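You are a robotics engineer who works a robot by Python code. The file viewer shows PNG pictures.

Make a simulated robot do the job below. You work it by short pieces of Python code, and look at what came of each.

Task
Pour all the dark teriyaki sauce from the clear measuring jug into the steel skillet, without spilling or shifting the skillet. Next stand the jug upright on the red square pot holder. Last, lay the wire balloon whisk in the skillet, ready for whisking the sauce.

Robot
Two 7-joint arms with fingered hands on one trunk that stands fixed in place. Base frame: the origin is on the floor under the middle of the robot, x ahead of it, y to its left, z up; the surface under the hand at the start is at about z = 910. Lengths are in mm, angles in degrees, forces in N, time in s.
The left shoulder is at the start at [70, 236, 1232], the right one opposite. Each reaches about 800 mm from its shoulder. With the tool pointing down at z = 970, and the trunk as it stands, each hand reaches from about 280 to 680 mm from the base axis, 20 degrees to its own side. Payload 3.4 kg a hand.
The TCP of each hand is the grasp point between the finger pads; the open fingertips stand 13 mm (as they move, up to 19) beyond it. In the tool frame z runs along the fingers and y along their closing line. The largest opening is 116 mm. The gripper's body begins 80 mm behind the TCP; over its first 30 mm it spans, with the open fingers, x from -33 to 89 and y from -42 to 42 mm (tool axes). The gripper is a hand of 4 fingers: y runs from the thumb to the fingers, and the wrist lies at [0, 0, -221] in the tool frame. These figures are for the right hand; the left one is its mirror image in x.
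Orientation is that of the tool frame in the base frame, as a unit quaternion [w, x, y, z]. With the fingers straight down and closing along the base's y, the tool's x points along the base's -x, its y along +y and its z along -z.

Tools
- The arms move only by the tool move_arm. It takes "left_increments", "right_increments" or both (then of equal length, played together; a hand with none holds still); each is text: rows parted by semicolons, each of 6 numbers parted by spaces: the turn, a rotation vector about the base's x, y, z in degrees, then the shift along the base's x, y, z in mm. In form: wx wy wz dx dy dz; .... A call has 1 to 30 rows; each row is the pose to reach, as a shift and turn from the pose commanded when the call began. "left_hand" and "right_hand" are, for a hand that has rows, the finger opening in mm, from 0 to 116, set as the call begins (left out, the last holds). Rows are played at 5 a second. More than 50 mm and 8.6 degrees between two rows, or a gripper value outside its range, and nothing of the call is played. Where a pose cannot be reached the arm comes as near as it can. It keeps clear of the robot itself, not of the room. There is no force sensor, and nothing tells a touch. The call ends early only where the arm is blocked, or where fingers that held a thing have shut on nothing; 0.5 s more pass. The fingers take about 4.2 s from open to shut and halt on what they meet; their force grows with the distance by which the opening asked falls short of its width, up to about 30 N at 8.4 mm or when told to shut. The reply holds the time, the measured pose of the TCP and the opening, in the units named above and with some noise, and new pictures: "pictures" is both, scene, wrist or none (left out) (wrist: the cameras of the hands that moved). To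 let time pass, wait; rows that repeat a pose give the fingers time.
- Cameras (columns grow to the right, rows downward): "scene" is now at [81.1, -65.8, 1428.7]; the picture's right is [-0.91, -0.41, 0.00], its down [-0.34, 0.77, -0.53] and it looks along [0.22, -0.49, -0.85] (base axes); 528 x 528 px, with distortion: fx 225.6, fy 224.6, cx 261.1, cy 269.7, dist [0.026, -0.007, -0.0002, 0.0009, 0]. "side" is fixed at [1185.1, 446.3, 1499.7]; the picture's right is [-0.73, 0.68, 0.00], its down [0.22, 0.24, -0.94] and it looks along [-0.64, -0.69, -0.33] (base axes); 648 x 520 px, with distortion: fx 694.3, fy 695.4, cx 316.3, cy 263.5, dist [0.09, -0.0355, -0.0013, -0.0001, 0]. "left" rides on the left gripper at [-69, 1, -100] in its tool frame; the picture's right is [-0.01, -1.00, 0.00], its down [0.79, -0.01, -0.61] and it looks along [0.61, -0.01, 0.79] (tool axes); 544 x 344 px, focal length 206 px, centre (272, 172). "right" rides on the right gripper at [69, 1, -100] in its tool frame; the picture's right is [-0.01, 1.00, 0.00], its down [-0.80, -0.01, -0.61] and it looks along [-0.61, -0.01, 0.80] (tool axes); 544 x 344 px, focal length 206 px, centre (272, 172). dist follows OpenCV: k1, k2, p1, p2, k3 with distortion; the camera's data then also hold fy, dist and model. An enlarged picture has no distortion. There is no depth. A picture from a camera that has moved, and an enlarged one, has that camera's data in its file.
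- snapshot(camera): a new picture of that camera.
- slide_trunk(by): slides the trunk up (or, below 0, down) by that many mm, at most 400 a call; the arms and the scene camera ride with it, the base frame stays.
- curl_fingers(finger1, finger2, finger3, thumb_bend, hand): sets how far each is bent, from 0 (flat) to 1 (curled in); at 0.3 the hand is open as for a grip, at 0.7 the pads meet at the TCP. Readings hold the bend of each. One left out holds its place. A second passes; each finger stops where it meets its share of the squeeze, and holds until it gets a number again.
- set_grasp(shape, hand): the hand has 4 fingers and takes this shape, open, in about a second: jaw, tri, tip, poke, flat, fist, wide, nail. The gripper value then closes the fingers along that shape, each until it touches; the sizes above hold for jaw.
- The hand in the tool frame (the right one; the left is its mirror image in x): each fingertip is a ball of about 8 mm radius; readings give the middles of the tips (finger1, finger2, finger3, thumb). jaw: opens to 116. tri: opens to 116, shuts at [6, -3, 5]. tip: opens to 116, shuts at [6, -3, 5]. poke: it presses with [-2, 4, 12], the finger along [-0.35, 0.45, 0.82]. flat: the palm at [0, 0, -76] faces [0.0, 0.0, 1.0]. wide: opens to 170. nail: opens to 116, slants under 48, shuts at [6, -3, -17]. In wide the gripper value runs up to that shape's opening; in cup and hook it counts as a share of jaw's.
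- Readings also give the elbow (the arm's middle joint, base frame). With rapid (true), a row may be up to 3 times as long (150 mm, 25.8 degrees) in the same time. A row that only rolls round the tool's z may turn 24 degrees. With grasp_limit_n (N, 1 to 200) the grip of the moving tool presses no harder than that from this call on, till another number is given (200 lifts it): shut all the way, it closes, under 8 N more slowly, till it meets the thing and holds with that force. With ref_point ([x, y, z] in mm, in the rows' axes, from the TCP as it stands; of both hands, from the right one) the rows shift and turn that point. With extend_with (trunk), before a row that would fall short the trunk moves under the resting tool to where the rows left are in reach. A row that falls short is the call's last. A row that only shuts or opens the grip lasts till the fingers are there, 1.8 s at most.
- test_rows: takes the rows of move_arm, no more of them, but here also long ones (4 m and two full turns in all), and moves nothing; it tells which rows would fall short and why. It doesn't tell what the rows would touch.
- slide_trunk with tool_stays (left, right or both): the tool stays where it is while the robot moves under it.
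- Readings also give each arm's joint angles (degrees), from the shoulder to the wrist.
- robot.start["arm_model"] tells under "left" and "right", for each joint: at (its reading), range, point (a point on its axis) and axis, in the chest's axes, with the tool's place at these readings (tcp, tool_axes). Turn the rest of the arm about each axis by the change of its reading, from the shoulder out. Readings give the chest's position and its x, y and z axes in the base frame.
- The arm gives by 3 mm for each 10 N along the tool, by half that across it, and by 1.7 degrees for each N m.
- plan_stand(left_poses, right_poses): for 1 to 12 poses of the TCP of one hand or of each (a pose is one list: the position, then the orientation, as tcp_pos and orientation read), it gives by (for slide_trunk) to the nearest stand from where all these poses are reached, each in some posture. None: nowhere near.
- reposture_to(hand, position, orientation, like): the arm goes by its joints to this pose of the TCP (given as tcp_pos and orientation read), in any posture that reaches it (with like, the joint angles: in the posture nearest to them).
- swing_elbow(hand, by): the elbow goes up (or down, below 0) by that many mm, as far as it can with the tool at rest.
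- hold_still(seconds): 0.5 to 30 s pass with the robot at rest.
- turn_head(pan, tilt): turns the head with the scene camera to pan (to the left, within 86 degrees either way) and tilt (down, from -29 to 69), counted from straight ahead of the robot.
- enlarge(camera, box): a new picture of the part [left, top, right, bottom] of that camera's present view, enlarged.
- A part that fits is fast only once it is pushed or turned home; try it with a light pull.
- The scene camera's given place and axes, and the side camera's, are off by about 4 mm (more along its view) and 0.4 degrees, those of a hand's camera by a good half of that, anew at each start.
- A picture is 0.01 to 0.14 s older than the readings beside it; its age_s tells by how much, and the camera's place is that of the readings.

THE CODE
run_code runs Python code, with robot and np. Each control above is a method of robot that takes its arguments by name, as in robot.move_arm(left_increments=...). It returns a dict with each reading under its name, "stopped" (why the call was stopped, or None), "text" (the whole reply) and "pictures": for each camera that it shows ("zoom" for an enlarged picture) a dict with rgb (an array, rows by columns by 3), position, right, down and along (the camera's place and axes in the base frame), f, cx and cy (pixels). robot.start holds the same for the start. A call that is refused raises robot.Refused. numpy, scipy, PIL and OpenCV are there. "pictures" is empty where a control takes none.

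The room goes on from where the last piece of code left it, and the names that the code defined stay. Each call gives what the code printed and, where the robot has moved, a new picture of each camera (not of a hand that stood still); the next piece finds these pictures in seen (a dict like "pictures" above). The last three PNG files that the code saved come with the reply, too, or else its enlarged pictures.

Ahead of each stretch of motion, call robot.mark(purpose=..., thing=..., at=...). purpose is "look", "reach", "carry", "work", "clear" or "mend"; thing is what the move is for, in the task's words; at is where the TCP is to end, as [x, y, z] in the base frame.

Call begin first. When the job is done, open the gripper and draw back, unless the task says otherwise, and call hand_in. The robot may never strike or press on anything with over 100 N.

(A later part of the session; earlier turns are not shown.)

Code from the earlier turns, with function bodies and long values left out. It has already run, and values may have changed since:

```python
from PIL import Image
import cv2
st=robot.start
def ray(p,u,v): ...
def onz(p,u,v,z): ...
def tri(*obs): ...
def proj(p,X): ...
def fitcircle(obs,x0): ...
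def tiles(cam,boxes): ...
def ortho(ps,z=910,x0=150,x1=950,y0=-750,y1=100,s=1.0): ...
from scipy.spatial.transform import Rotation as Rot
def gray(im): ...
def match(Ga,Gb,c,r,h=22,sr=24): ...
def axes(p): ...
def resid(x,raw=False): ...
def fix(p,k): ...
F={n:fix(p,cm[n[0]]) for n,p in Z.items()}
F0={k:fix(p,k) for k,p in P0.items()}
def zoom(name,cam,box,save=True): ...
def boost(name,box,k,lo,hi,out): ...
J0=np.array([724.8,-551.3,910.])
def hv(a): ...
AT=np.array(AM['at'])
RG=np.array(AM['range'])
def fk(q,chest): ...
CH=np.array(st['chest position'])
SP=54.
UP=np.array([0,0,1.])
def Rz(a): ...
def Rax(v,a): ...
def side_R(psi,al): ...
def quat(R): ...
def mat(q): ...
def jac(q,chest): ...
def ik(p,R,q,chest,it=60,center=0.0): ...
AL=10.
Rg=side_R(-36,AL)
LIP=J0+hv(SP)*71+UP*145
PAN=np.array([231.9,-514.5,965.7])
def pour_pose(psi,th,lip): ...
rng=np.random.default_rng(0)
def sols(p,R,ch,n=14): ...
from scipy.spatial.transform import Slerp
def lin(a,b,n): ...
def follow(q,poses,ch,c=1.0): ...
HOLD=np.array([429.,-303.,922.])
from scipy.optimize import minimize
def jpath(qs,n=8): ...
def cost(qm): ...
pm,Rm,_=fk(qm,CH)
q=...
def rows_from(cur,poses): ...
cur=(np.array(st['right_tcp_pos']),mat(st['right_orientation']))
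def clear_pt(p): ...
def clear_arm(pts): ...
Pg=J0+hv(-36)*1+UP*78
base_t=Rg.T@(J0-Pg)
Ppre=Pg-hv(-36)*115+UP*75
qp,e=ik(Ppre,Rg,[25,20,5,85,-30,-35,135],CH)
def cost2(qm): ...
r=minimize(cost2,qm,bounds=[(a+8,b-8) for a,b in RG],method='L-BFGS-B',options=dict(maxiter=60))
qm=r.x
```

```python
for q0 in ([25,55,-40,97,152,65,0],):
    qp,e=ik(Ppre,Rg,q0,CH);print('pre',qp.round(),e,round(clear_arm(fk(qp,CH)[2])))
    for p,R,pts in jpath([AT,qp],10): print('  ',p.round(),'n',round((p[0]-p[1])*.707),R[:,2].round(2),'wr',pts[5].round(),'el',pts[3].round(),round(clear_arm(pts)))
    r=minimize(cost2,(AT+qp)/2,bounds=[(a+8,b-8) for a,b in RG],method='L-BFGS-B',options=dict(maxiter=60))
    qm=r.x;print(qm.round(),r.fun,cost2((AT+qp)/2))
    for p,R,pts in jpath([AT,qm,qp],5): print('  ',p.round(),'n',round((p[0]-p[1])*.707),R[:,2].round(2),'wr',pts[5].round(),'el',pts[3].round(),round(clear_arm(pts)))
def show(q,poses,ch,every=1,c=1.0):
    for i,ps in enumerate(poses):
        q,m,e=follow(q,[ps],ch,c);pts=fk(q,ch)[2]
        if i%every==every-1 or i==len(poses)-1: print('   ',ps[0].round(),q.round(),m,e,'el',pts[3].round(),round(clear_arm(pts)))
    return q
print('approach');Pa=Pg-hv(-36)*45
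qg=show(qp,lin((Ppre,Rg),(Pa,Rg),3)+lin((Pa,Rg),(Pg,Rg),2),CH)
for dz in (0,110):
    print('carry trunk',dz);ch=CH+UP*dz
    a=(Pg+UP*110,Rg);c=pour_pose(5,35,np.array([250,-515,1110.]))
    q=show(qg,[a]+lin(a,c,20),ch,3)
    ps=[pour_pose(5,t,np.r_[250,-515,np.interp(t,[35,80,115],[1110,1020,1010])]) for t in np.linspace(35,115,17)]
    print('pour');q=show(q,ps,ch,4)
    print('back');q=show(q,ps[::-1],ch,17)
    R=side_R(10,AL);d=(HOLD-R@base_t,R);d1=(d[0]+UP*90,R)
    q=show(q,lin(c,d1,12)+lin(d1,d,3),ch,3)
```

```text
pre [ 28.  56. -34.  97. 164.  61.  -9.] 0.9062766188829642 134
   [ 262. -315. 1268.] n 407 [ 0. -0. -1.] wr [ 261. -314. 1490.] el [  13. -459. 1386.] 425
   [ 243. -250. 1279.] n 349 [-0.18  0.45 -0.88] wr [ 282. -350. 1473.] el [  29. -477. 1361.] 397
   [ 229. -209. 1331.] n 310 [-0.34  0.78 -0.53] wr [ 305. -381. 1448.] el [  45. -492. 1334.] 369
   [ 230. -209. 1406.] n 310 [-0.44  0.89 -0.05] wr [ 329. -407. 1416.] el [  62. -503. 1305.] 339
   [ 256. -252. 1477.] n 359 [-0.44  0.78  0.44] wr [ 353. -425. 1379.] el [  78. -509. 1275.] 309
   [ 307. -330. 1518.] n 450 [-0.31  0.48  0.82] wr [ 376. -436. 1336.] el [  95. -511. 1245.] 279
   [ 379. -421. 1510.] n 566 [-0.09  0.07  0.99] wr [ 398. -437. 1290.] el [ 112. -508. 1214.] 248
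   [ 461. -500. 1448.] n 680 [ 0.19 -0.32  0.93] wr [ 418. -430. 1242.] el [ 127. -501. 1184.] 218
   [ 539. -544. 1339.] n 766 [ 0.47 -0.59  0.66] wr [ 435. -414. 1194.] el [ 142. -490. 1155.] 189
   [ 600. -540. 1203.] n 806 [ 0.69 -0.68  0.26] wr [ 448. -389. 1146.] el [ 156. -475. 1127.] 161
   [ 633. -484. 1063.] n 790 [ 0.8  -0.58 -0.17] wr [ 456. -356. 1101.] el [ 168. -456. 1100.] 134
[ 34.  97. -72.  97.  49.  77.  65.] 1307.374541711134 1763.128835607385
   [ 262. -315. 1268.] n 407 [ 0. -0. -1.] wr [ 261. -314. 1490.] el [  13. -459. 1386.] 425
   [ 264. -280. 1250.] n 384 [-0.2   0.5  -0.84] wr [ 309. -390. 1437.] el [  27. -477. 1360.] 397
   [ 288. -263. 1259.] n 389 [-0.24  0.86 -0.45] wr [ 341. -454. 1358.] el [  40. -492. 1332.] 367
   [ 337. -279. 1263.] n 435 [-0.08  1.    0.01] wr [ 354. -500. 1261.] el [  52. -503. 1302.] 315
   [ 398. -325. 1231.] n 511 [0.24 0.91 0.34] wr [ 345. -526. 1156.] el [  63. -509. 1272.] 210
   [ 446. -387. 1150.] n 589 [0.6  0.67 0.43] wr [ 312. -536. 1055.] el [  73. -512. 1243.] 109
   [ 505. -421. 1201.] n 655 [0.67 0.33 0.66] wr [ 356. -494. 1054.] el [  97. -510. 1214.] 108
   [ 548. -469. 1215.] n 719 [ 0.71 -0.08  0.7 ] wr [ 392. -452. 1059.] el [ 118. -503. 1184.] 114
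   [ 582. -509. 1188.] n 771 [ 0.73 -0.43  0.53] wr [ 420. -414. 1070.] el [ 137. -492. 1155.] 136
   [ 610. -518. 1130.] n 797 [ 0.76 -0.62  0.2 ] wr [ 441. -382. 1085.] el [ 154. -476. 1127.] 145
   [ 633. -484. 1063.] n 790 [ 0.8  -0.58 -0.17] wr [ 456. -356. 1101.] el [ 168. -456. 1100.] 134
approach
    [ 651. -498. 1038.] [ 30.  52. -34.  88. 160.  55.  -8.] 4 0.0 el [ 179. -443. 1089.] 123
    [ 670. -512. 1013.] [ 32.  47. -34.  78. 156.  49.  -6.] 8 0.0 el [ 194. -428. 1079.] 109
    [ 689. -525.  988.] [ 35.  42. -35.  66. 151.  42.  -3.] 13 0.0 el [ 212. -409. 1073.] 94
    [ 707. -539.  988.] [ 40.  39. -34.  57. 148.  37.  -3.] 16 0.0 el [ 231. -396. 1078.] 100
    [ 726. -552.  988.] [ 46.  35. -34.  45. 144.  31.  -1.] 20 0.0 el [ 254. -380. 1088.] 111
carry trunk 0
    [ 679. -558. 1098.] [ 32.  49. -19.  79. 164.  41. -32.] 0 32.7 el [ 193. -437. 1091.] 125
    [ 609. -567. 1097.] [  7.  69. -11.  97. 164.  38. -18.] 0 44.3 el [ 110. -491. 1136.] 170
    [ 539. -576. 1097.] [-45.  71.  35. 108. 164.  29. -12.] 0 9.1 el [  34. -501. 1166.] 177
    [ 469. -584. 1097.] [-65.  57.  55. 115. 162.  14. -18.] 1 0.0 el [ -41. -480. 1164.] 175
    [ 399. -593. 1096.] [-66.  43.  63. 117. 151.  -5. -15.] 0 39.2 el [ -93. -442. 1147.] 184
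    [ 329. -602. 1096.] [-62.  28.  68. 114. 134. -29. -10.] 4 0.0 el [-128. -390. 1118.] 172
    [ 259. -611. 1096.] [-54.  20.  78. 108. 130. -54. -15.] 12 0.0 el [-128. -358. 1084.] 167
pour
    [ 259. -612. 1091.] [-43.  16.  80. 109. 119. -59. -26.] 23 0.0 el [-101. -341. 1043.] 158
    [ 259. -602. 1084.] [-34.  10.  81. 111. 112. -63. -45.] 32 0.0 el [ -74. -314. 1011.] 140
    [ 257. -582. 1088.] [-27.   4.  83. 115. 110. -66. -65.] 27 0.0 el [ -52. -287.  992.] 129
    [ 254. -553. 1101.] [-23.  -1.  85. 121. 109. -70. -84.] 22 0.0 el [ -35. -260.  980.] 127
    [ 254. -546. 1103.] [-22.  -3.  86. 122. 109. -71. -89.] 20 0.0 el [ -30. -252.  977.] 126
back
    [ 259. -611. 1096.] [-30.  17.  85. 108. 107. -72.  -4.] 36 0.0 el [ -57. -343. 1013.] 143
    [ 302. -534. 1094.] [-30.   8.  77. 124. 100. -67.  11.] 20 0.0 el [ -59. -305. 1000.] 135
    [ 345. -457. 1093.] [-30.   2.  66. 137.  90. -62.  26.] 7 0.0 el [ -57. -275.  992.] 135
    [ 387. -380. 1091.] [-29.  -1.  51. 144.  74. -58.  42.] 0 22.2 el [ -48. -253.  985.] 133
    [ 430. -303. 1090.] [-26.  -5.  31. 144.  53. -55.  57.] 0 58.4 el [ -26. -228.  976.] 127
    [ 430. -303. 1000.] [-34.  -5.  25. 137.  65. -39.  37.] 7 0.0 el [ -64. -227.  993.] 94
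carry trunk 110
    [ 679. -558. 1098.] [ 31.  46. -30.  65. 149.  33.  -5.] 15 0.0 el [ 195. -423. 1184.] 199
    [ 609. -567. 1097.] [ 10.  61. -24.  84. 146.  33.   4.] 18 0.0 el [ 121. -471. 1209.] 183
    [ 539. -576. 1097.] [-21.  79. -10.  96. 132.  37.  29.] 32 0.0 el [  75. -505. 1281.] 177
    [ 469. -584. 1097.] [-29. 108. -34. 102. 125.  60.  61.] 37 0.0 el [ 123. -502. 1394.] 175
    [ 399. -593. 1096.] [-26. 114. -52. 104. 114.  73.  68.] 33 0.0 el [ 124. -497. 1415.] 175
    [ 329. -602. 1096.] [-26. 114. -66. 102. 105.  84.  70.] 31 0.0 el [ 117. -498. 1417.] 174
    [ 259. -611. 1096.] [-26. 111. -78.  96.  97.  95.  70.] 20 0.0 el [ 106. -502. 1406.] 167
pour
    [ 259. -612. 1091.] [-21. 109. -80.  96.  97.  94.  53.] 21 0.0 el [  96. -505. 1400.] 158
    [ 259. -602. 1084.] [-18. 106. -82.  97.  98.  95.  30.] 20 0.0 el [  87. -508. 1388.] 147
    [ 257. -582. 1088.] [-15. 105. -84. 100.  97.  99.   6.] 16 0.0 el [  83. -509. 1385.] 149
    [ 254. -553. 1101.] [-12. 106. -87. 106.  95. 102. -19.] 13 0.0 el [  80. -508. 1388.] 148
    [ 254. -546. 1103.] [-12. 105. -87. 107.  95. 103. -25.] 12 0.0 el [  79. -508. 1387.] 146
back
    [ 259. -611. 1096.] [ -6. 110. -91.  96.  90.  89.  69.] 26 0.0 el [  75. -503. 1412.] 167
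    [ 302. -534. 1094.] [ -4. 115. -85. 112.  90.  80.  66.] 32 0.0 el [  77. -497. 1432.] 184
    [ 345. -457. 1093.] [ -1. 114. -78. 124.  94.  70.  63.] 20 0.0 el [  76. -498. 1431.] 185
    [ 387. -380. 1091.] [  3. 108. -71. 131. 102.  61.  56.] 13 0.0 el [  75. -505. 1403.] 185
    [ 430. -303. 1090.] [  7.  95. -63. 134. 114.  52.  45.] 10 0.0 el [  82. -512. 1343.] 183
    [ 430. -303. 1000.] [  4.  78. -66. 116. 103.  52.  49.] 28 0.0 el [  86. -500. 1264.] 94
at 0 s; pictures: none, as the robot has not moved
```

```python
AL=8.
Rg=side_R(-36,AL);Pg=J0+hv(-36)*1+UP*78
lip_t=Rg.T@(LIP-Pg);base_t=Rg.T@(J0-Pg)
Ppre=Pg-hv(-30)*120+UP*25;Rpre=side_R(-22,AL)
Pa=Pg-hv(-36)*45
print(np.degrees(Rot.from_matrix(Rpre@cur[1].T).as_rotvec()))
path=lin(cur,(Ppre,Rpre),21)
q=show(AT,path,CH,2)
q=show(q,lin((Ppre,Rpre),(Pa,Rg),3)+lin((Pa,Rg),(Pg,Rg),2),CH)
print(robot.test_rows(right_increments=rows_from(cur,path+lin((Ppre,Rpre),(Pa,Rg),3)+lin((Pa,Rg),(Pg,Rg),2)))['text'])
qp,e=ik(Ppre,Rpre,[28,60,-45,90,140,50,10],CH);print(qp.round(),e,clear_arm(fk(qp,CH)[2]))
q=show(qp,lin((Ppre,Rpre),(Pa,Rg),3)+lin((Pa,Rg),(Pg,Rg),2),CH)
```

```text
[-106.49509279   20.70054906  122.26144946]
    [ 299. -332. 1241.] [ 17. 128.  16. 122. -48. 101. 111.] 14 0.0 el [  44. -446. 1410.] 446
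    [ 333. -349. 1217.] [  7. 132.  18. 123. -58.  97. 102.] 15 0.0 el [  73. -433. 1426.] 461
    [ 367. -365. 1193.] [ -2. 136.  20. 124. -69.  93.  94.] 11 0.0 el [ 103. -421. 1435.] 451
    [ 401. -382. 1169.] [-10. 138.  20. 125. -82.  89.  89.] 9 0.0 el [ 133. -412. 1436.] 419
    [ 435. -399. 1145.] [-18. 140.  19. 126. -97.  85.  85.] 7 0.0 el [ 161. -406. 1430.] 376
    [ 469. -416. 1121.] [ -26.  141.   16.  126. -113.   81.   81.] 6 0.0 el [ 188. -403. 1417.] 329
    [ 503. -433. 1097.] [ -33.  141.   12.  124. -131.   78.   78.] 6 0.0 el [ 211. -403. 1400.] 278
    [ 537. -450. 1073.] [ -41.  141.    8.  120. -149.   74.   76.] 6 0.0 el [ 231. -405. 1379.] 226
    [ 571. -467. 1049.] [ -48.  143.    3.  112. -164.   69.   76.] 0 9.7 el [ 251. -402. 1358.] 176
    [ 605. -483. 1025.] [ -57.  147.   -6.  104. -164.   66.   85.] 0 133.7 el [ 276. -388. 1333.] 113
    [ 622. -492. 1013.] [ -63.  147.  -10.  100. -164.   67.   89.] 0 202.8 el [ 283. -390. 1313.] 80
    [ 644. -503. 1005.] [ -66.  147.   -5.   90. -164.   61.   84.] 0 151.0 el [ 289. -388. 1301.] 102
    [ 667. -514.  996.] [ -66.  147.    2.   79. -164.   56.   78.] 0 115.7 el [ 290. -385. 1301.] 163
    [ 689. -525.  988.] [ -66.  147.    8.   70. -164.   53.   71.] 0 144.6 el [ 292. -383. 1302.] 212
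    [ 707. -539.  988.] [ -66.  147.    8.   64. -164.   50.   71.] 0 178.5 el [ 292. -383. 1302.] 234
    [ 726. -552.  988.] [ -66.  147.    7.   58. -164.   46.   72.] 0 213.9 el [ 292. -383. 1302.] 259
right hand would fall short: row 19, 20, 21, 22, 23, 24, 25, 26 (row 19: joint 2, 5 at its end (1 is at the shoulder); short by 22.0 mm and 8.0 degrees; another posture of the arm reaches the last pose; with extend_with the robot looks for a place from which the rows are in reach)
right fingertips at the last pose, as now bent (base frame): [[691.0, -609.0, 1007.0], [687.0, -606.0, 969.0], [765.0, -499.0, 969.0], [769.0, -502.0, 1007.0]]
[ 24.  68. -43.  95. 153.  42.  14.] 7.361665306602671e-13 114.08142960154338
    [ 644. -503. 1005.] [ 28.  61. -43.  87. 154.  43.   9.] 10 0.0 el [ 159. -466. 1110.] 104
    [ 667. -514.  996.] [ 33.  53. -43.  77. 152.  44.   6.] 12 0.0 el [ 185. -444. 1094.] 103
    [ 689. -525.  988.] [ 38.  45. -43.  65. 149.  44.   5.] 15 0.0 el [ 215. -416. 1084.] 96
    [ 707. -539.  988.] [ 42.  41. -43.  56. 146.  39.   6.] 18 0.0 el [ 233. -402. 1087.] 100
    [ 726. -552.  988.] [ 48.  36. -42.  44. 141.  33.   8.] 23 0.0 el [ 255. -384. 1094.] 110
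at 0 s; pictures: scene, side
```

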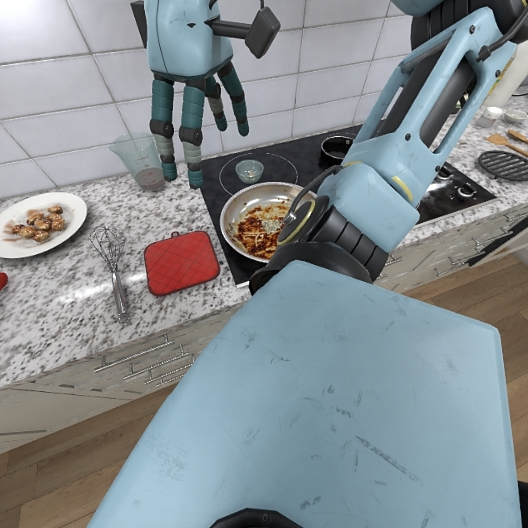

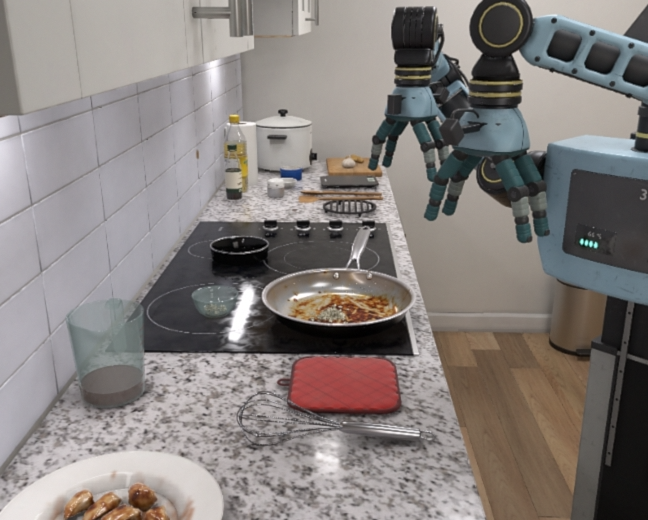

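```python
rv=np.degrees(Rot.from_matrix(Rpre@cur[1].T).as_rotvec());ang=360-np.linalg.norm(rv);ax=-rv/np.linalg.norm(rv)
N=24
path=[(cur[0]+(Ppre-cur[0])*t,Rax(ax,ang*t)@cur[1]) for t in np.linspace(0,1,N+1)[1:]]
q=show(AT,path,CH,2)
app=lin((Ppre,Rpre),(Pa,Rg),3)+lin((Pa,Rg),(Pg,Rg),2)
q=show(q,app,CH)
print(robot.test_rows(right_increments=rows_from(cur,path+app))['text'])
```

```text
[ 295. -330. 1244.] [ 35. 120.  -2. 120. -41.  98. 130.] 17 0.0 el [  14. -474. 1362.] 401
    [ 325. -344. 1223.] [ 42. 119. -17. 118. -41.  89. 134.] 26 0.0 el [   6. -481. 1344.] 384
    [ 354. -359. 1202.] [ 47. 120. -31. 116. -38.  78. 136.] 27 0.0 el [  -4. -482. 1335.] 377
    [ 384. -374. 1181.] [ 49. 120. -43. 115. -34.  65. 137.] 27 0.0 el [  -9. -483. 1329.] 372
    [ 414. -389. 1160.] [ 50. 120. -53. 114. -27.  53. 138.] 27 0.0 el [ -10. -486. 1321.] 352
    [ 444. -403. 1139.] [ 52. 118. -62. 114. -19.  40. 137.] 29 0.0 el [  -5. -491. 1309.] 303
    [ 473. -418. 1118.] [ 56. 114. -72. 114.  -8.  27. 134.] 30 0.0 el [   3. -498. 1288.] 256
    [ 503. -433. 1097.] [ 69. 108. -88. 114.   9.  14. 124.] 30 0.0 el [  14. -506. 1255.] 211
    [ 533. -448. 1076.] [ 116.  107. -132.  112.   34.    2.  100.] 15 0.0 el [  23. -505. 1190.] 172
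    [ 562. -462. 1055.] [ 153.  125. -147.  111.   24.  -12.  102.] 0 130.2 el [  26. -471. 1096.] 139
    [ 592. -477. 1034.] [ 170.  147. -147.  108.   15.  -23.  100.] 0 181.1 el [  54. -400. 1012.] 69
    [ 622. -492. 1013.] [ 170.  147. -147.  106.  -12.  -32.  128.] 0 248.0 el [  55. -399. 1012.] 68
    [ 644. -503. 1005.] [ 170.  147. -147.  103.  -23.  -36.  138.] 0 295.5 el [  55. -399. 1012.] 68
    [ 667. -514.  996.] [ 170.  147. -147.  100.  -32.  -41.  145.] 0 345.7 el [  55. -399. 1012.] 67
    [ 689. -525.  988.] [ 170.  147. -147.   97.  -38.  -47.  150.] 0 397.9 el [  55. -399. 1012.] 64
    [ 707. -539.  988.] [ 170.  147. -147.   93.  -38.  -46.  151.] 0 416.8 el [  55. -399. 1012.] 60
    [ 726. -552.  988.] [ 170.  147. -147.   89.  -37.  -45.  149.] 0 434.6 el [  55. -399. 1012.] 56
right hand would fall short: row 19, 20, 21, 22, 23, 24, 25, 26, 27, 28, 29 (row 19: joint 3 at its end (1 is at the shoulder); short by 4.0 mm and 2.0 degrees; another posture of the arm reaches the last pose; with extend_with the robot looks for a place from which the rows are in reach)
right fingertips at the last pose, as now bent (base frame): [[691.0, -609.0, 1007.0], [687.0, -606.0, 969.0], [765.0, -499.0, 969.0], [769.0, -502.0, 1007.0]]
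at 0 s; pictures: scene, side
```

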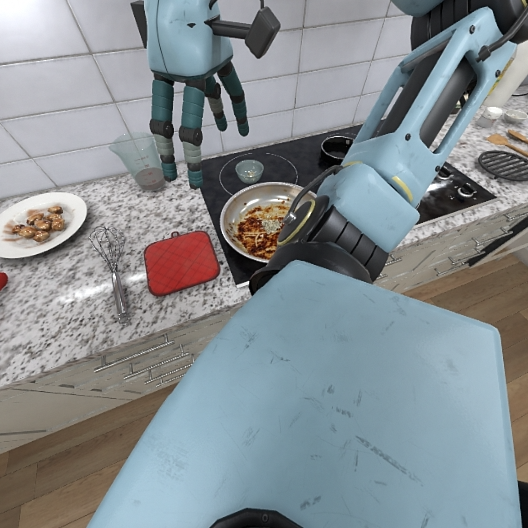

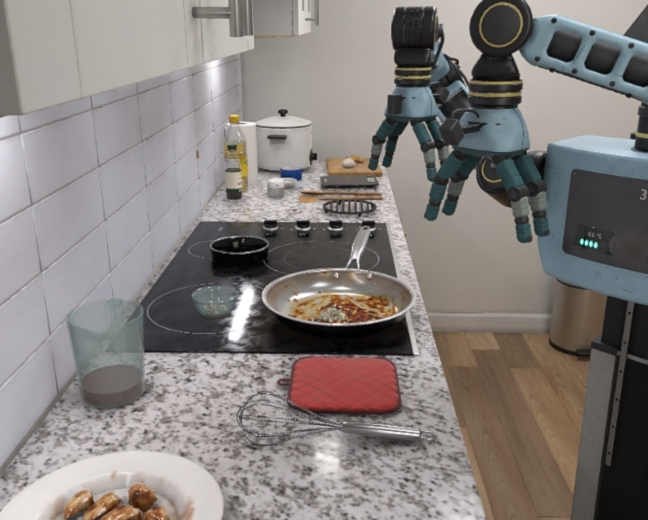

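```python
qp,e=ik(Ppre,Rpre,[28,75,-55,94,145,45,20],CH);print(qp.round(),e)
for k in (12,14,16):
    q,m,e=follow(AT,path[:k],CH);print(k,q.round())
    for p,R,pts in jpath([q,qp],6): print('  ',p.round(),'n',round((p[0]-p[1])*.707),R[:,2].round(2),'wr',pts[5].round(),'el',pts[3].round(),round(clear_arm(pts)),[round(np.linalg.norm((p+R@[0,s,5]-J0)[:2])) for s in (-70,0,70)])
q=show(qp,app,CH)
```

```text
[ 31.  71. -53.  95. 153.  43.  18.] 4.1788848230482656e-13
12 [ 52. 118. -62. 114. -19.  40. 137.]
   [ 444. -403. 1139.] n 599 [ 0.68  0.53 -0.5 ] wr [ 292. -522. 1249.] el [  -5. -491. 1309.] 303 [360, 316, 272]
   [ 478. -359. 1183.] n 592 [ 0.7   0.69 -0.18] wr [ 323. -512. 1222.] el [  26. -503. 1290.] 276 [355, 312, 269]
   [ 516. -356. 1225.] n 616 [0.75 0.65 0.16] wr [ 351. -499. 1190.] el [  56. -510. 1267.] 244 [333, 286, 239]
   [ 557. -389. 1241.] n 669 [0.82 0.42 0.38] wr [ 375. -482. 1156.] el [  83. -512. 1241.] 210 [283, 232, 185]
   [ 595. -440. 1211.] n 732 [0.91 0.1  0.41] wr [ 394. -461. 1120.] el [ 107. -508. 1211.] 174 [216, 168, 135]
   [ 620. -483. 1130.] n 780 [ 0.95 -0.21  0.22] wr [ 409. -437. 1082.] el [ 127. -500. 1180.] 141 [159, 120, 116]
   [ 622. -492. 1013.] n 787 [ 0.92 -0.37 -0.14] wr [ 418. -410. 1044.] el [ 142. -488. 1147.] 114 [142, 114, 125]
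14 [ 56. 114. -72. 114.  -8.  27. 134.]
   [ 473. -418. 1118.] n 630 [ 0.81  0.46 -0.38] wr [ 295. -519. 1202.] el [   3. -498. 1288.] 256 [330, 282, 234]
   [ 505. -383. 1149.] n 628 [ 0.81  0.56 -0.15] wr [ 325. -507. 1182.] el [  34. -507. 1274.] 236 [325, 275, 225]
   [ 539. -375. 1179.] n 646 [0.85 0.53 0.09] wr [ 352. -491. 1160.] el [  63. -511. 1255.] 214 [309, 255, 203]
   [ 574. -395. 1193.] n 685 [0.9  0.36 0.27] wr [ 375. -474. 1134.] el [  89. -511. 1232.] 188 [272, 216, 164]
   [ 604. -434. 1172.] n 734 [0.95 0.09 0.3 ] wr [ 394. -454. 1106.] el [ 111. -507. 1206.] 160 [218, 165, 126]
   [ 623. -474. 1111.] n 776 [ 0.97 -0.19  0.16] wr [ 409. -433. 1076.] el [ 129. -499. 1177.] 135 [166, 123, 111]
   [ 622. -492. 1013.] n 787 [ 0.92 -0.37 -0.14] wr [ 418. -410. 1044.] el [ 142. -488. 1147.] 114 [142, 114, 125]
16 [ 69. 108. -88. 114.   9.  14. 124.]
   [ 503. -433. 1097.] n 662 [ 0.9   0.33 -0.27] wr [ 303. -507. 1157.] el [  14. -506. 1255.] 211 [297, 248, 202]
   [ 531. -402. 1118.] n 659 [ 0.9   0.42 -0.14] wr [ 332. -494. 1149.] el [  45. -510. 1250.] 203 [297, 243, 191]
   [ 560. -388. 1141.] n 670 [0.91 0.41 0.02] wr [ 358. -479. 1136.] el [  73. -512. 1239.] 190 [288, 231, 175]
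   [ 589. -396. 1153.] n 697 [0.94 0.29 0.16] wr [ 380. -461. 1118.] el [  98. -510. 1222.] 172 [264, 204, 149]
   [ 614. -425. 1141.] n 735 [0.98 0.08 0.2 ] wr [ 398. -444. 1096.] el [ 118. -506. 1200.] 152 [223, 165, 119]
   [ 628. -463. 1095.] n 771 [ 0.98 -0.17  0.1 ] wr [ 411. -426. 1072.] el [ 133. -498. 1175.] 132 [175, 127, 106]
   [ 622. -492. 1013.] n 787 [ 0.92 -0.37 -0.14] wr [ 418. -410. 1044.] el [ 142. -488. 1147.] 114 [142, 114, 125]
    [ 644. -503. 1005.] [ 35.  63. -53.  87. 154.  45.  14.] 10 0.0 el [ 165. -471. 1126.] 108
    [ 667. -514.  996.] [ 38.  56. -52.  77. 154.  46.  11.] 10 0.0 el [ 190. -450. 1109.] 107
    [ 689. -525.  988.] [ 42.  47. -52.  65. 152.  46.  10.] 12 0.0 el [ 218. -423. 1097.] 102
    [ 707. -539.  988.] [ 46.  43. -51.  56. 149.  40.  10.] 15 0.0 el [ 236. -409. 1098.] 105
    [ 726. -552.  988.] [ 50.  38. -50.  44. 145.  34.  12.] 19 0.0 el [ 257. -389. 1102.] 113
at 0 s; pictures: none, as the robot has not moved
```

```python
def mkpath(x,N=26):
    out=[]
    for t in np.linspace(0,1,N+1)[1:]:
        b=4*t*(1-t)
        out.append((cur[0]+(Ppre-cur[0])*t+b*x[:3],Rot.from_rotvec(np.radians(b*x[3:])).as_matrix()@Rax(ax,ang*t)@cur[1]))
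    return out
def fol(q,poses,ch):
    m=1e9;em=0;jl=0;st_=0
    for p,R in poses:
        q2,e=ik(p,R,q,ch,4,2.0);jl+=np.linalg.norm(q2-q);st_=max(st_,np.abs(q2-q).max());q=q2;m=min(m,np.minimum(q-RG[:,0],RG[:,1]-q).min());em=max(em,e)
        if em>5: break
    return q,m,em,jl,st_
import time;t0=time.time();res=[]
while time.time()-t0<40:
    x=np.r_[rng.normal([20,0,-20],30),rng.normal(0,18,3)]
    q,m,em,jl,s_=fol(AT,mkpath(x),CH)
    if em<2 and m>3: res.append((jl+np.linalg.norm(x[:3])+2*np.linalg.norm(x[3:]),x,q,m,s_))
res.sort(key=lambda r:r[0]);print(len(res))
for r in res[:25]: print(round(r[0]),r[1].round(),r[2].round(),round(r[3]),round(r[4]))
```

```text
404
329 [ 59.   1. -59.  -6.  14.   5.] [  4.  36.   2.  95. -17. -29. 143.] 14 10
331 [ 38.  18. -10.   5.  23.  -4.] [  6.  50. -11.  95. -24. -34. 166.] 6 11
332 [ 38.  24. -26. -14.  21.  12.] [  6.  49. -10.  95. -24. -33. 165.] 7 11
337 [ 52. -27. -11. -13.   1.  24.] [  5.  28.   8.  95. -11. -27. 128.] 13 13
344 [ 35.  28. -13.   6.  25.   6.] [  6.  51. -12.  95. -24. -34. 168.] 4 12
351 [ 57.  17. -45.   5.  16. -12.] [  4.  39.  -0.  95. -19. -30. 148.] 9 9
352 [ 36. -12. -23.   2.  27.   9.] [  5.  44.  -5.  95. -21. -31. 156.] 12 14
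356 [  4.  -5. -31.   0.  35.  -3.] [  6.  49.  -9.  95. -23. -33. 164.] 5 13
363 [ 90.  18. -49.  13.   8. -11.] [  4.  39.  -0.  95. -19. -30. 148.] 15 10
365 [ 46.  72. -26. -14.   6.  29.] [  5.  30.   7.  95. -13. -28. 132.] 15 12
366 [ 50.  59. -32.  14.  19.   4.] [  5.  46.  -7.  95. -23. -32. 161.] 7 16
367 [  4.   2. -11.  -1.  -3.  10.] [  74.   73. -105.   95.  155.   48.   33.] 9 25
370 [ 3.  7. -4. 10.  5. 14.] [ 56.  74. -84.  95. 154.  46.  27.] 10 33
370 [ 38.  11. -52. -34.   9.  33.] [  4.  36.   2.  95. -17. -29. 142.] 14 12
370 [10. -1. -8.  0. -6. 22.] [ 49.  73. -75.  95. 154.  46.  25.] 10 24
371 [ 3.  9.  7.  8. -4. 22.] [ 49.  73. -75.  95. 154.  46.  25.] 10 25
372 [ 58.  27. -42.  15.  18. -15.] [  4.  40.  -1.  95. -19. -30. 149.] 10 8
375 [ 54.   7.  21. -17.  20.  16.] [  5.  34.   4.  95. -16. -28. 139.] 13 14
376 [32.  2.  1.  3. -4. 16.] [ 46.  73. -72.  95. 154.  45.  24.] 10 24
379 [31. -1. -5. 12. -2. 13.] [ 46.  73. -72.  95. 154.  45.  24.] 10 24
381 [  6. -24. -19.   8.  -4.  12.] [ 58.  74. -86.  95. 154.  47.  28.] 10 21
382 [ 41.  23.  29.  12. -10.  32.] [  6.  26.   9.  95. -10. -27. 125.] 13 14
382 [ 73. -25. -58.   1.  -6.  21.] [  6.  26.  10.  95. -10. -27. 125.] 14 12
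382 [23. 18.  1. 13.  1. 10.] [ 55.  74. -82.  95. 154.  46.  27.] 10 27
382 [ 48. -25. -35.  -1.  -6.  29.] [  6.  25.  11.  95.  -9. -27. 122.] 13 14
at 0 s; pictures: none, as the robot has not moved
```

```python
for x in ([5,0,0,12,-8,22],[5,0,0,16,-12,26],[0,0,5,18,-16,22],[10,0,10,22,-15,28]):
    x=np.array(x,float);path=mkpath(x,27);print(x,[ (v.round() if hasattr(v,'round') else v) for v in fol(AT,path,CH)])
    print(robot.test_rows(right_increments=rows_from(cur,path+[(Pa,Rg),(Pg,Rg)]))['text'].split('\n')[0])
x=np.array([5,0,0,16,-12,26.]);path=mkpath(x,27)
q=show(AT,path,CH,2)
def steps(cur,poses):
    P=[cur]+poses
    return round(max(np.linalg.norm(a[0]-b[0]) for a,b in zip(P[:-1],P[1:])),1),round(max(np.degrees(Rot.from_matrix(a[1]@b[1].T).magnitude()) for a,b in zip(P[:-1],P[1:])),1)
print(steps(cur,path))
```

```text
[ 5.  0.  0. 12. -8. 22.] [array([ 48.,  73., -74.,  95., 154.,  45.,  25.]), np.float64(10.0), np.float64(0.0), np.float64(315.0), np.float64(23.0)]
right hand would fall short: row 26 (row 26: the arm is stretched; short by 13.0 mm and 248.0 degrees; another posture of the arm reaches the last pose; with extend_with the robot looks for a place from which the rows are in reach)
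[  5.   0.   0.  16. -12.  26.] [array([ 45.,  73., -70.,  95., 154.,  45.,  23.]), np.float64(10.0), np.float64(0.0), np.float64(323.0), np.float64(23.0)]
right hand would fall short: row 26 (row 26: the arm is stretched; short by 13.0 mm and 254.0 degrees; another posture of the arm reaches the last pose; with extend_with the robot looks for a place from which the rows are in reach)
[  0.   0.   5.  18. -16.  22.] [array([ 53.,  74., -80.,  95., 154.,  46.,  26.]), np.float64(10.0), np.float64(0.0), np.float64(322.0), np.float64(20.0)]
right hand would fall short: row 25, 26, 27, 28, 29 (row 25: the arm is stretched; short by 14.0 mm and 252.0 degrees; another posture of the arm reaches the last pose; with extend_with the robot looks for a place from which the rows are in reach)
[ 10.   0.  10.  22. -15.  28.] [array([ 42.,  73., -67.,  95., 154.,  45.,  23.]), np.float64(10.0), np.float64(0.0), np.float64(332.0), np.float64(25.0)]
right hand would fall short: row 25, 26, 27, 28, 29 (row 25: the arm is stretched; short by 14.0 mm and 263.0 degrees; another posture of the arm reaches the last pose; with extend_with the robot looks for a place from which the rows are in reach)
    [ 293. -328. 1247.] [ 41. 115.  -5. 120. -42. 100. 123.] 15 0.0 el [  17. -486. 1338.] 376
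    [ 321. -341. 1228.] [ 52. 113. -25. 116. -39.  92. 118.] 23 0.0 el [  11. -494. 1313.] 352
    [ 348. -354. 1209.] [ 53. 112. -38. 109. -33.  86. 112.] 29 0.0 el [  13. -497. 1303.] 342
    [ 375. -367. 1190.] [ 52. 109. -47. 102. -25.  82. 108.] 33 0.0 el [  26. -503. 1291.] 328
    [ 402. -380. 1172.] [ 51. 104. -54.  95. -16.  79. 107.] 36 0.0 el [  44. -508. 1276.] 311
    [ 429. -394. 1153.] [ 49. 100. -59.  88.  -7.  77. 107.] 38 0.0 el [  61. -511. 1260.] 268
    [ 455. -407. 1134.] [ 46.  96. -63.  84.   2.  73. 109.] 42 0.0 el [  75. -512. 1246.] 220
    [ 481. -420. 1116.] [ 44.  94. -67.  82.  13.  68. 111.] 47 0.0 el [  83. -512. 1235.] 180
    [ 507. -433. 1097.] [ 42.  92. -69.  83.  24.  59. 112.] 55 0.0 el [  87. -511. 1229.] 148
    [ 533. -446. 1078.] [ 40.  92. -71.  87.  39.  48. 109.] 55 0.0 el [  88. -511. 1226.] 126
    [ 559. -459. 1060.] [ 40.  91. -72.  93.  61.  36.  98.] 51 0.0 el [  91. -511. 1221.] 112
    [ 584. -472. 1041.] [ 40.  87. -71.  97. 100.  29.  67.] 47 0.0 el [ 103. -509. 1208.] 105
    [ 609. -485. 1022.] [ 43.  79. -70.  97. 142.  37.  33.] 22 0.0 el [ 130. -500. 1182.] 103
    [ 622. -492. 1013.] [ 45.  73. -70.  95. 154.  45.  23.] 10 0.0 el [ 151. -491. 1165.] 114
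(np.float64(18.0), np.float64(9.5))
at 0 s; pictures: scene, side
```

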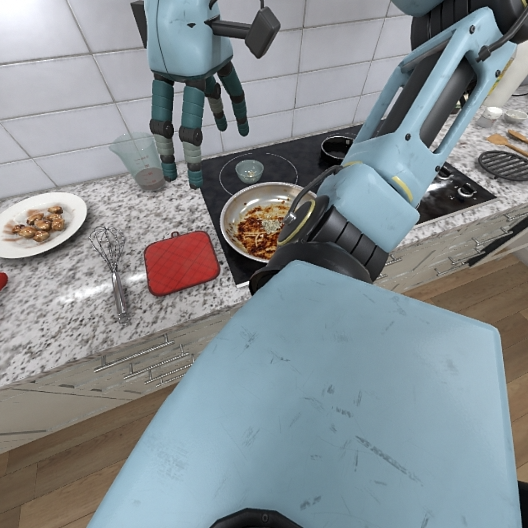

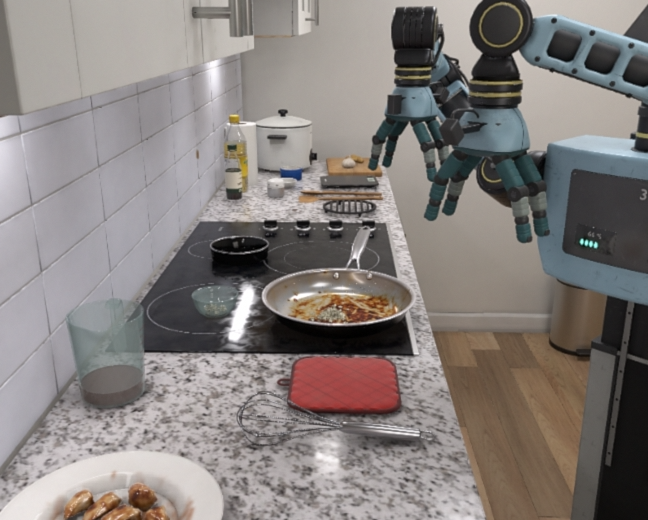

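```python
def rows_from(cur,poses):
    out=[];prev=np.zeros(3)
    for p,R in poses:
        w=np.degrees(Rot.from_matrix(R@cur[1].T).as_rotvec());n=np.linalg.norm(w)
        if n>1e-6:
            w2=w*(n-360)/n
            if np.linalg.norm(w2-prev)<np.linalg.norm(w-prev): w=w2
        prev=w;out.append(' '.join('%.2f'%v for v in np.r_[w,p-cur[0]]))
    return '; '.join(out)
def resample(cur,dense,mm=45,deg=8.2):
    P=[cur]+dense
    d=np.r_[0,np.cumsum([max(np.linalg.norm(a[0]-b[0])/mm,np.degrees(Rot.from_matrix(a[1]@b[1].T).magnitude())/deg,1e-6) for a,b in zip(P[:-1],P[1:])])]
    n=int(np.ceil(d[-1]));s=Slerp(d,Rot.from_matrix([p[1] for p in P]));X=np.array([p[0] for p in P])
    return [(np.array([np.interp(t,d,X[:,i]) for i in range(3)]),s(t).as_matrix()) for t in np.linspace(0,d[-1],n+1)[1:]]
path=resample(cur,mkpath(x,200));print(len(path),steps(cur,path))
print(robot.test_rows(right_increments=rows_from(cur,path+[(Pa,Rg),(Pg,Rg)]))['text'])
```

```text
26 (np.float64(20.1), np.float64(8.1))
every row is in reach
right fingertips at the last pose, as now bent (base frame): [[691.0, -609.0, 1007.0], [687.0, -606.0, 969.0], [765.0, -499.0, 969.0], [769.0, -502.0, 1007.0]]
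at 0 s; pictures: scene, side
```

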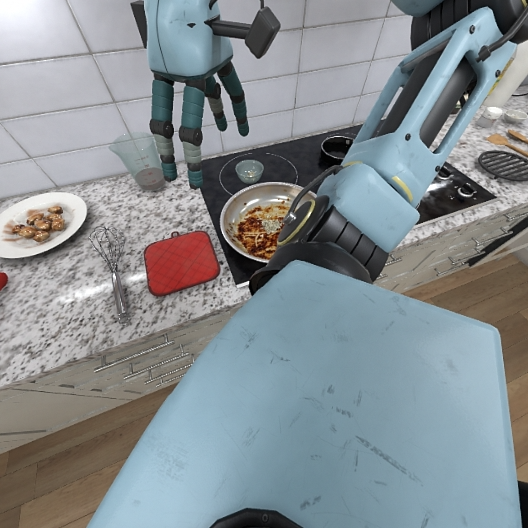

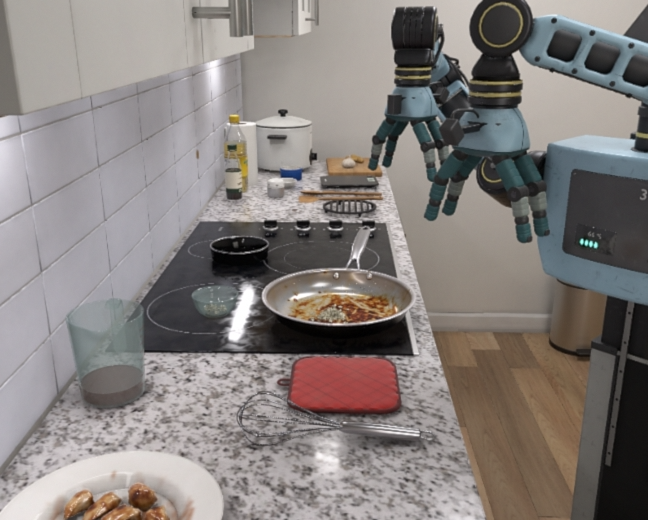

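```python
cmd=(cur[0].copy(),cur[1].copy())
def rep(r):
    global last
    last=r
    print('t',r['t'],'stopped',r['stopped'],'tcp',r['right_tcp_pos'],'cmd',cmd[0].round(1),'roterr',np.degrees(Rot.from_matrix(mat(r['right_orientation'])@cmd[1].T).as_rotvec()).round(1),'w',r['right_width'])
    print('  q',r['right_joint angles'],'el',r['right_elbow'],'chest',r['chest position'],'bend',r['right_bend'],'tips',r['right_fingertips'])
def go(poses,**kw):
    global cmd
    r=robot.move_arm(right_increments=rows_from(cmd,poses),**kw)
    cmd=poses[-1];rep(r)
    if r['stopped']: print(r['text'])
    return r
robot.mark(purpose='reach',thing='clear measuring jug',at=Pg.tolist())
rep(robot.set_grasp(shape='wide',hand='right'))
go(path[:17],right_hand=126)
zoom('h_jug2','scene',[100,110,200,200]);
```

```text
t 0.9 stopped None tcp [265.0, -314.9, 1265.5] cmd [ 265.4 -314.9 1265.2] roterr [0.  0.1 0. ] w 170.2
  q [30.0, 124.5, 11.4, 122.4, -38.6, 105.7, 123.9] el [15.5, -457.9, 1387.8] chest [1.4, -2.7, 1232.9] bend [0.0, 0.0, 0.0, 0.0] tips [[18.7, 92.7, -12.6], [-19.3, 93.0, -13.1], [-18.8, -92.8, -13.5], [18.7, -93.5, -13.1]]
t 5.7 stopped None tcp [513.4, -438.5, 1092.5] cmd [ 516.  -437.3 1090.8] roterr [0.  0.2 0.2] w 125.9
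  q [42.9, 93.8, -71.7, 86.0, 28.8, 55.7, 111.3] el [82.8, -511.9, 1232.8] chest [2.6, -1.8, 1232.7] bend [0.25, 0.25, 0.25, 0.31] tips [[18.8, 71.0, 1.8], [-18.5, 70.6, 2.2], [-17.8, -70.6, 1.3], [19.4, -70.9, 1.7]]
at 6 s; pictures: scene, right, side, h_jug2.png
```

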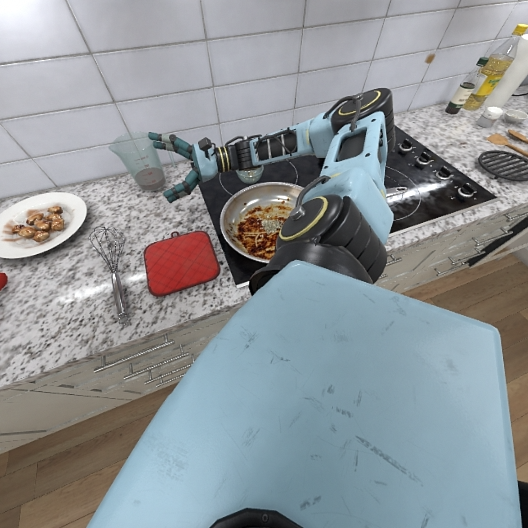

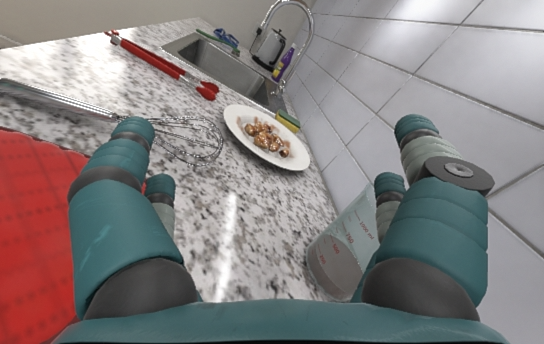

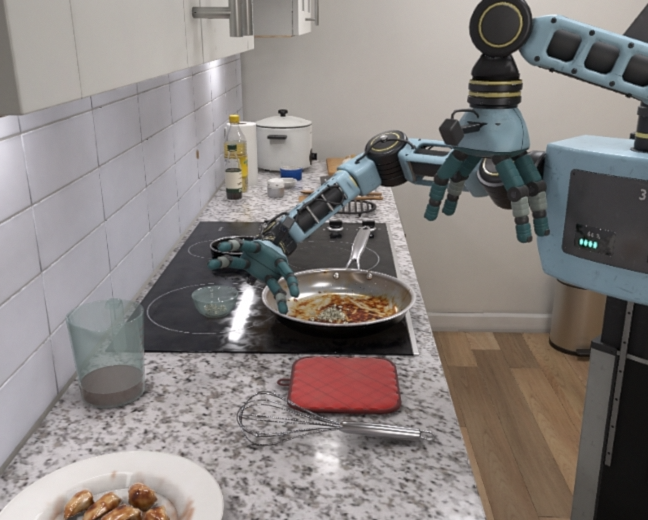

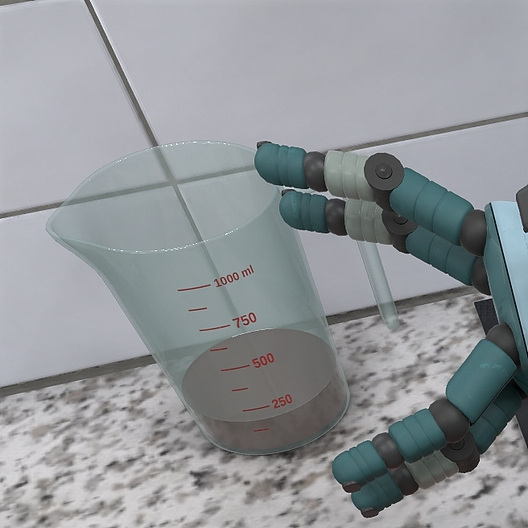

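```python
X,e=tri((F['h_jug2'],393,330),(F['s_hd'],489/1.5,660/1.5));d=X-J0;print('handle end',X,e,np.hypot(*d[:2]),np.degrees(np.arctan2(d[1],d[0])))
nn=hv(-36)
for u,v in [(358,250),(378,250),(381,315),(398,315)]:
    o,d=ray(F['h_jug2'],u,v);X=o+d*((J0-o)@nn)/(d@nn);print(round((X-J0)@hv(54),1),round(X[2]))
go(path[17:])
zoom('s_j3','side',[40,250,260,420]);zoom('h_j3','scene',[100,110,220,220]);
```

```text
handle end [ 670.1 -626.6  937.6] [0.5, 0.5] 93.07083324006508 -125.99569075490267
-89.1 995
-101.2 991
-88.8 949
-99.5 946
t 8.1 stopped None tcp [621.1, -492.8, 1014.2] cmd [ 621.7 -491.9 1013. ] roterr [0. 0. 0.] w 126.0
  q [49.6, 74.8, -75.9, 96.8, 154.1, 46.3, 25.1] el [151.4, -490.8, 1173.8] chest [3.5, -1.9, 1232.8] bend [0.25, 0.25, 0.25, 0.31] tips [[18.8, 71.0, 1.8], [-18.5, 70.6, 2.2], [-17.8, -70.6, 1.3], [19.4, -70.9, 1.7]]
at 8 s; pictures: scene, right, side, s_j3.png, h_j3.png
```

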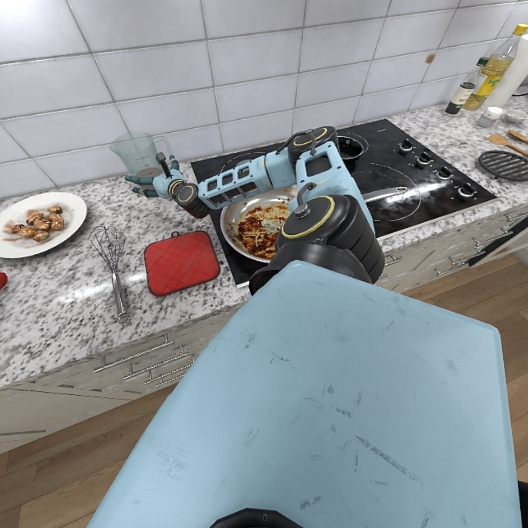

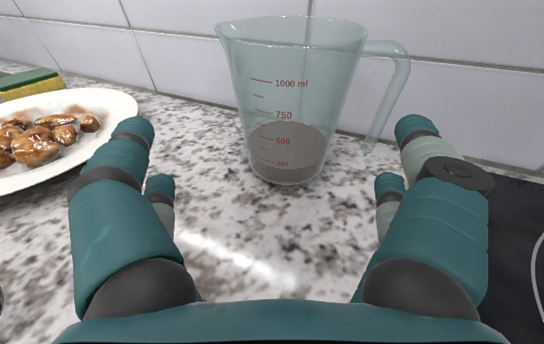

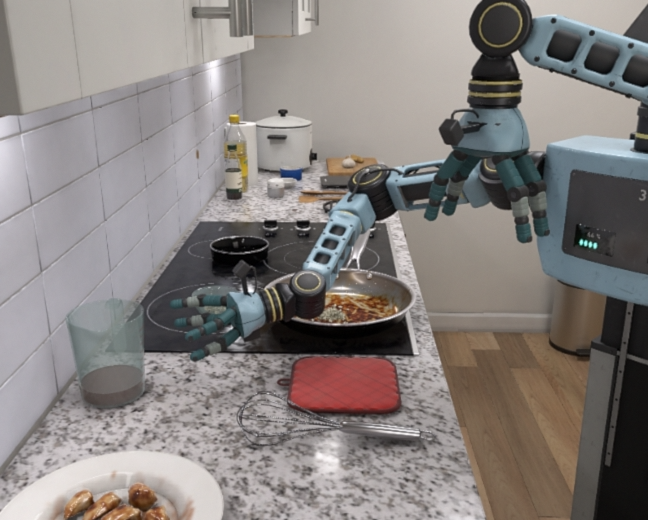

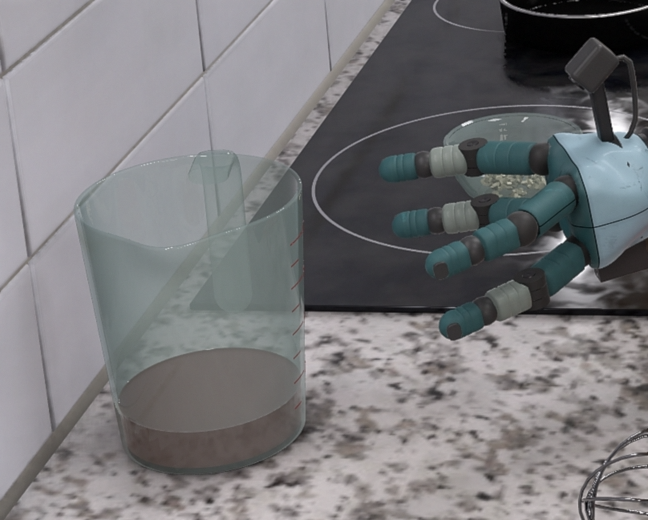

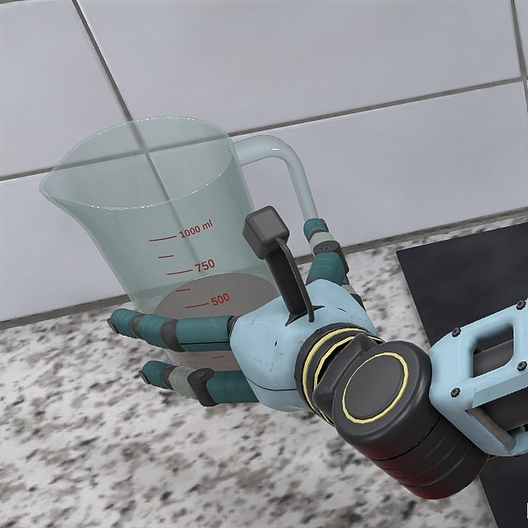

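```python
def jugpts():
    t=np.radians(np.arange(0,360,6));P=[np.stack([r*np.cos(t),r*np.sin(t),z+0*t],1) for r,z in ((59,145),(49,0))]
    P.append([hv(SP)*71+UP*145]);P.append([-hv(SP)*94+UP*z for z in range(28,130,6)]);P.append([-hv(SP)*r+UP*132 for r in range(58,90,5)])
    return np.vstack(P)+J0
JT=(jugpts()-Pg)@Rg
def overlay(p,sets,name,k=1):
    im=cv2.resize(p['rgb'],None,fx=k,fy=k,interpolation=cv2.INTER_CUBIC).copy()
    for X,c in sets:
        for u in proj(p,X)*k:
            if np.abs(u).max()<5000: cv2.circle(im,(int(round(u[0])),int(round(u[1]))),2,c,-1)
    Image.fromarray(im).save(name)
def tipsw(r): return np.array(r['right_tcp_pos'])+np.array(r['right_fingertips'])@mat(r['right_orientation']).T
sets=[(jugpts(),(255,0,0)),(tipsw(last),(255,255,0))]
overlay(fix(seen['right'],'right'),sets,'a.png',2);overlay(F['s_j3'],sets,'b.png');overlay(F['h_j3'],sets,'c.png')
```

```text
at 8 s; pictures: a.png, b.png, c.png
```

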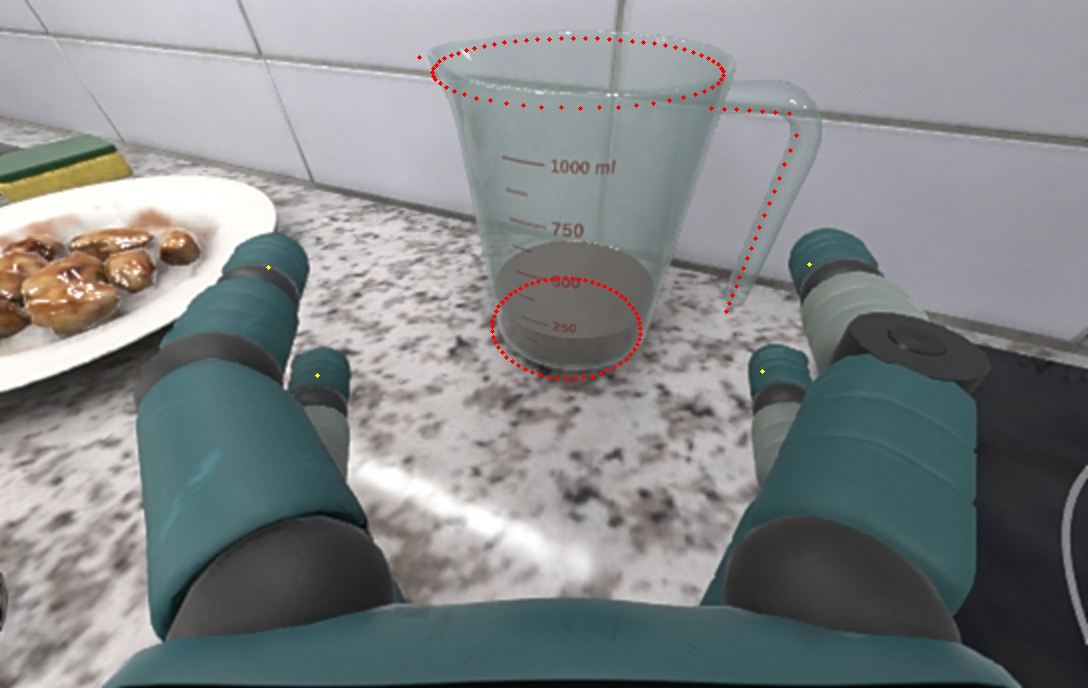

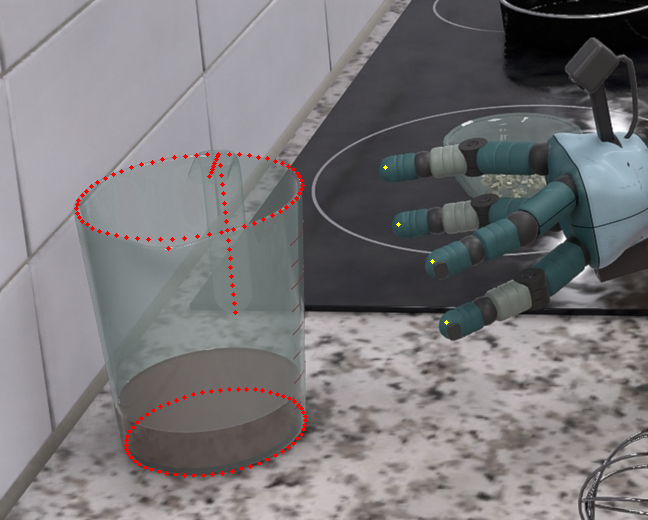

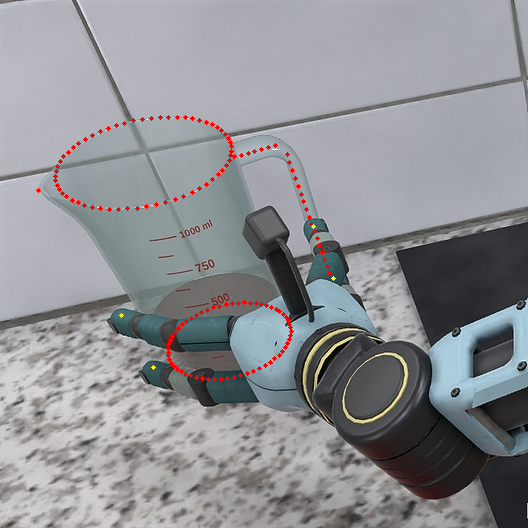

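```python
def bez(ps,Ra,Rb,n=60,rot_end=1.0,rot_start=0.0):
    from math import comb
    k=len(ps)-1;s=Slerp([0,1],Rot.from_matrix([Ra,Rb]))
    return [(sum(comb(k,i)*t**i*(1-t)**(k-i)*np.array(ps[i],float) for i in range(k+1)),s(np.clip((t-rot_start)/(rot_end-rot_start),0,1)).as_matrix()) for t in np.linspace(0,1,n+1)[1:]]
ap=resample(cmd,bez([cmd[0],Pa-hv(-36)*35,Pa],cmd[1],Rg),mm=24,deg=5)+[(Pg-hv(-36)*d,Rg) for d in (27,13,4,0)]
go(ap)
zoom('s_j4','side',[40,250,260,420]);zoom('h_j4','scene',[100,110,200,210]);
```

```text
t 11.2 stopped None tcp [723.5, -551.3, 988.0] cmd [ 725.6 -551.9  988. ] roterr [ 0.  -0.   0.1] w 127.3
  q [58.1, 44.3, -72.3, 48.4, 155.6, 39.3, 20.3] el [256.0, -408.5, 1126.5] chest [4.4, -2.0, 1232.1] bend [0.25, 0.25, 0.25, 0.31] tips [[18.8, 71.0, 1.8], [-18.5, 70.6, 2.2], [-17.8, -70.6, 1.3], [19.4, -70.9, 1.7]]
at 11 s; pictures: scene, right, side, s_j4.png, h_j4.png
```

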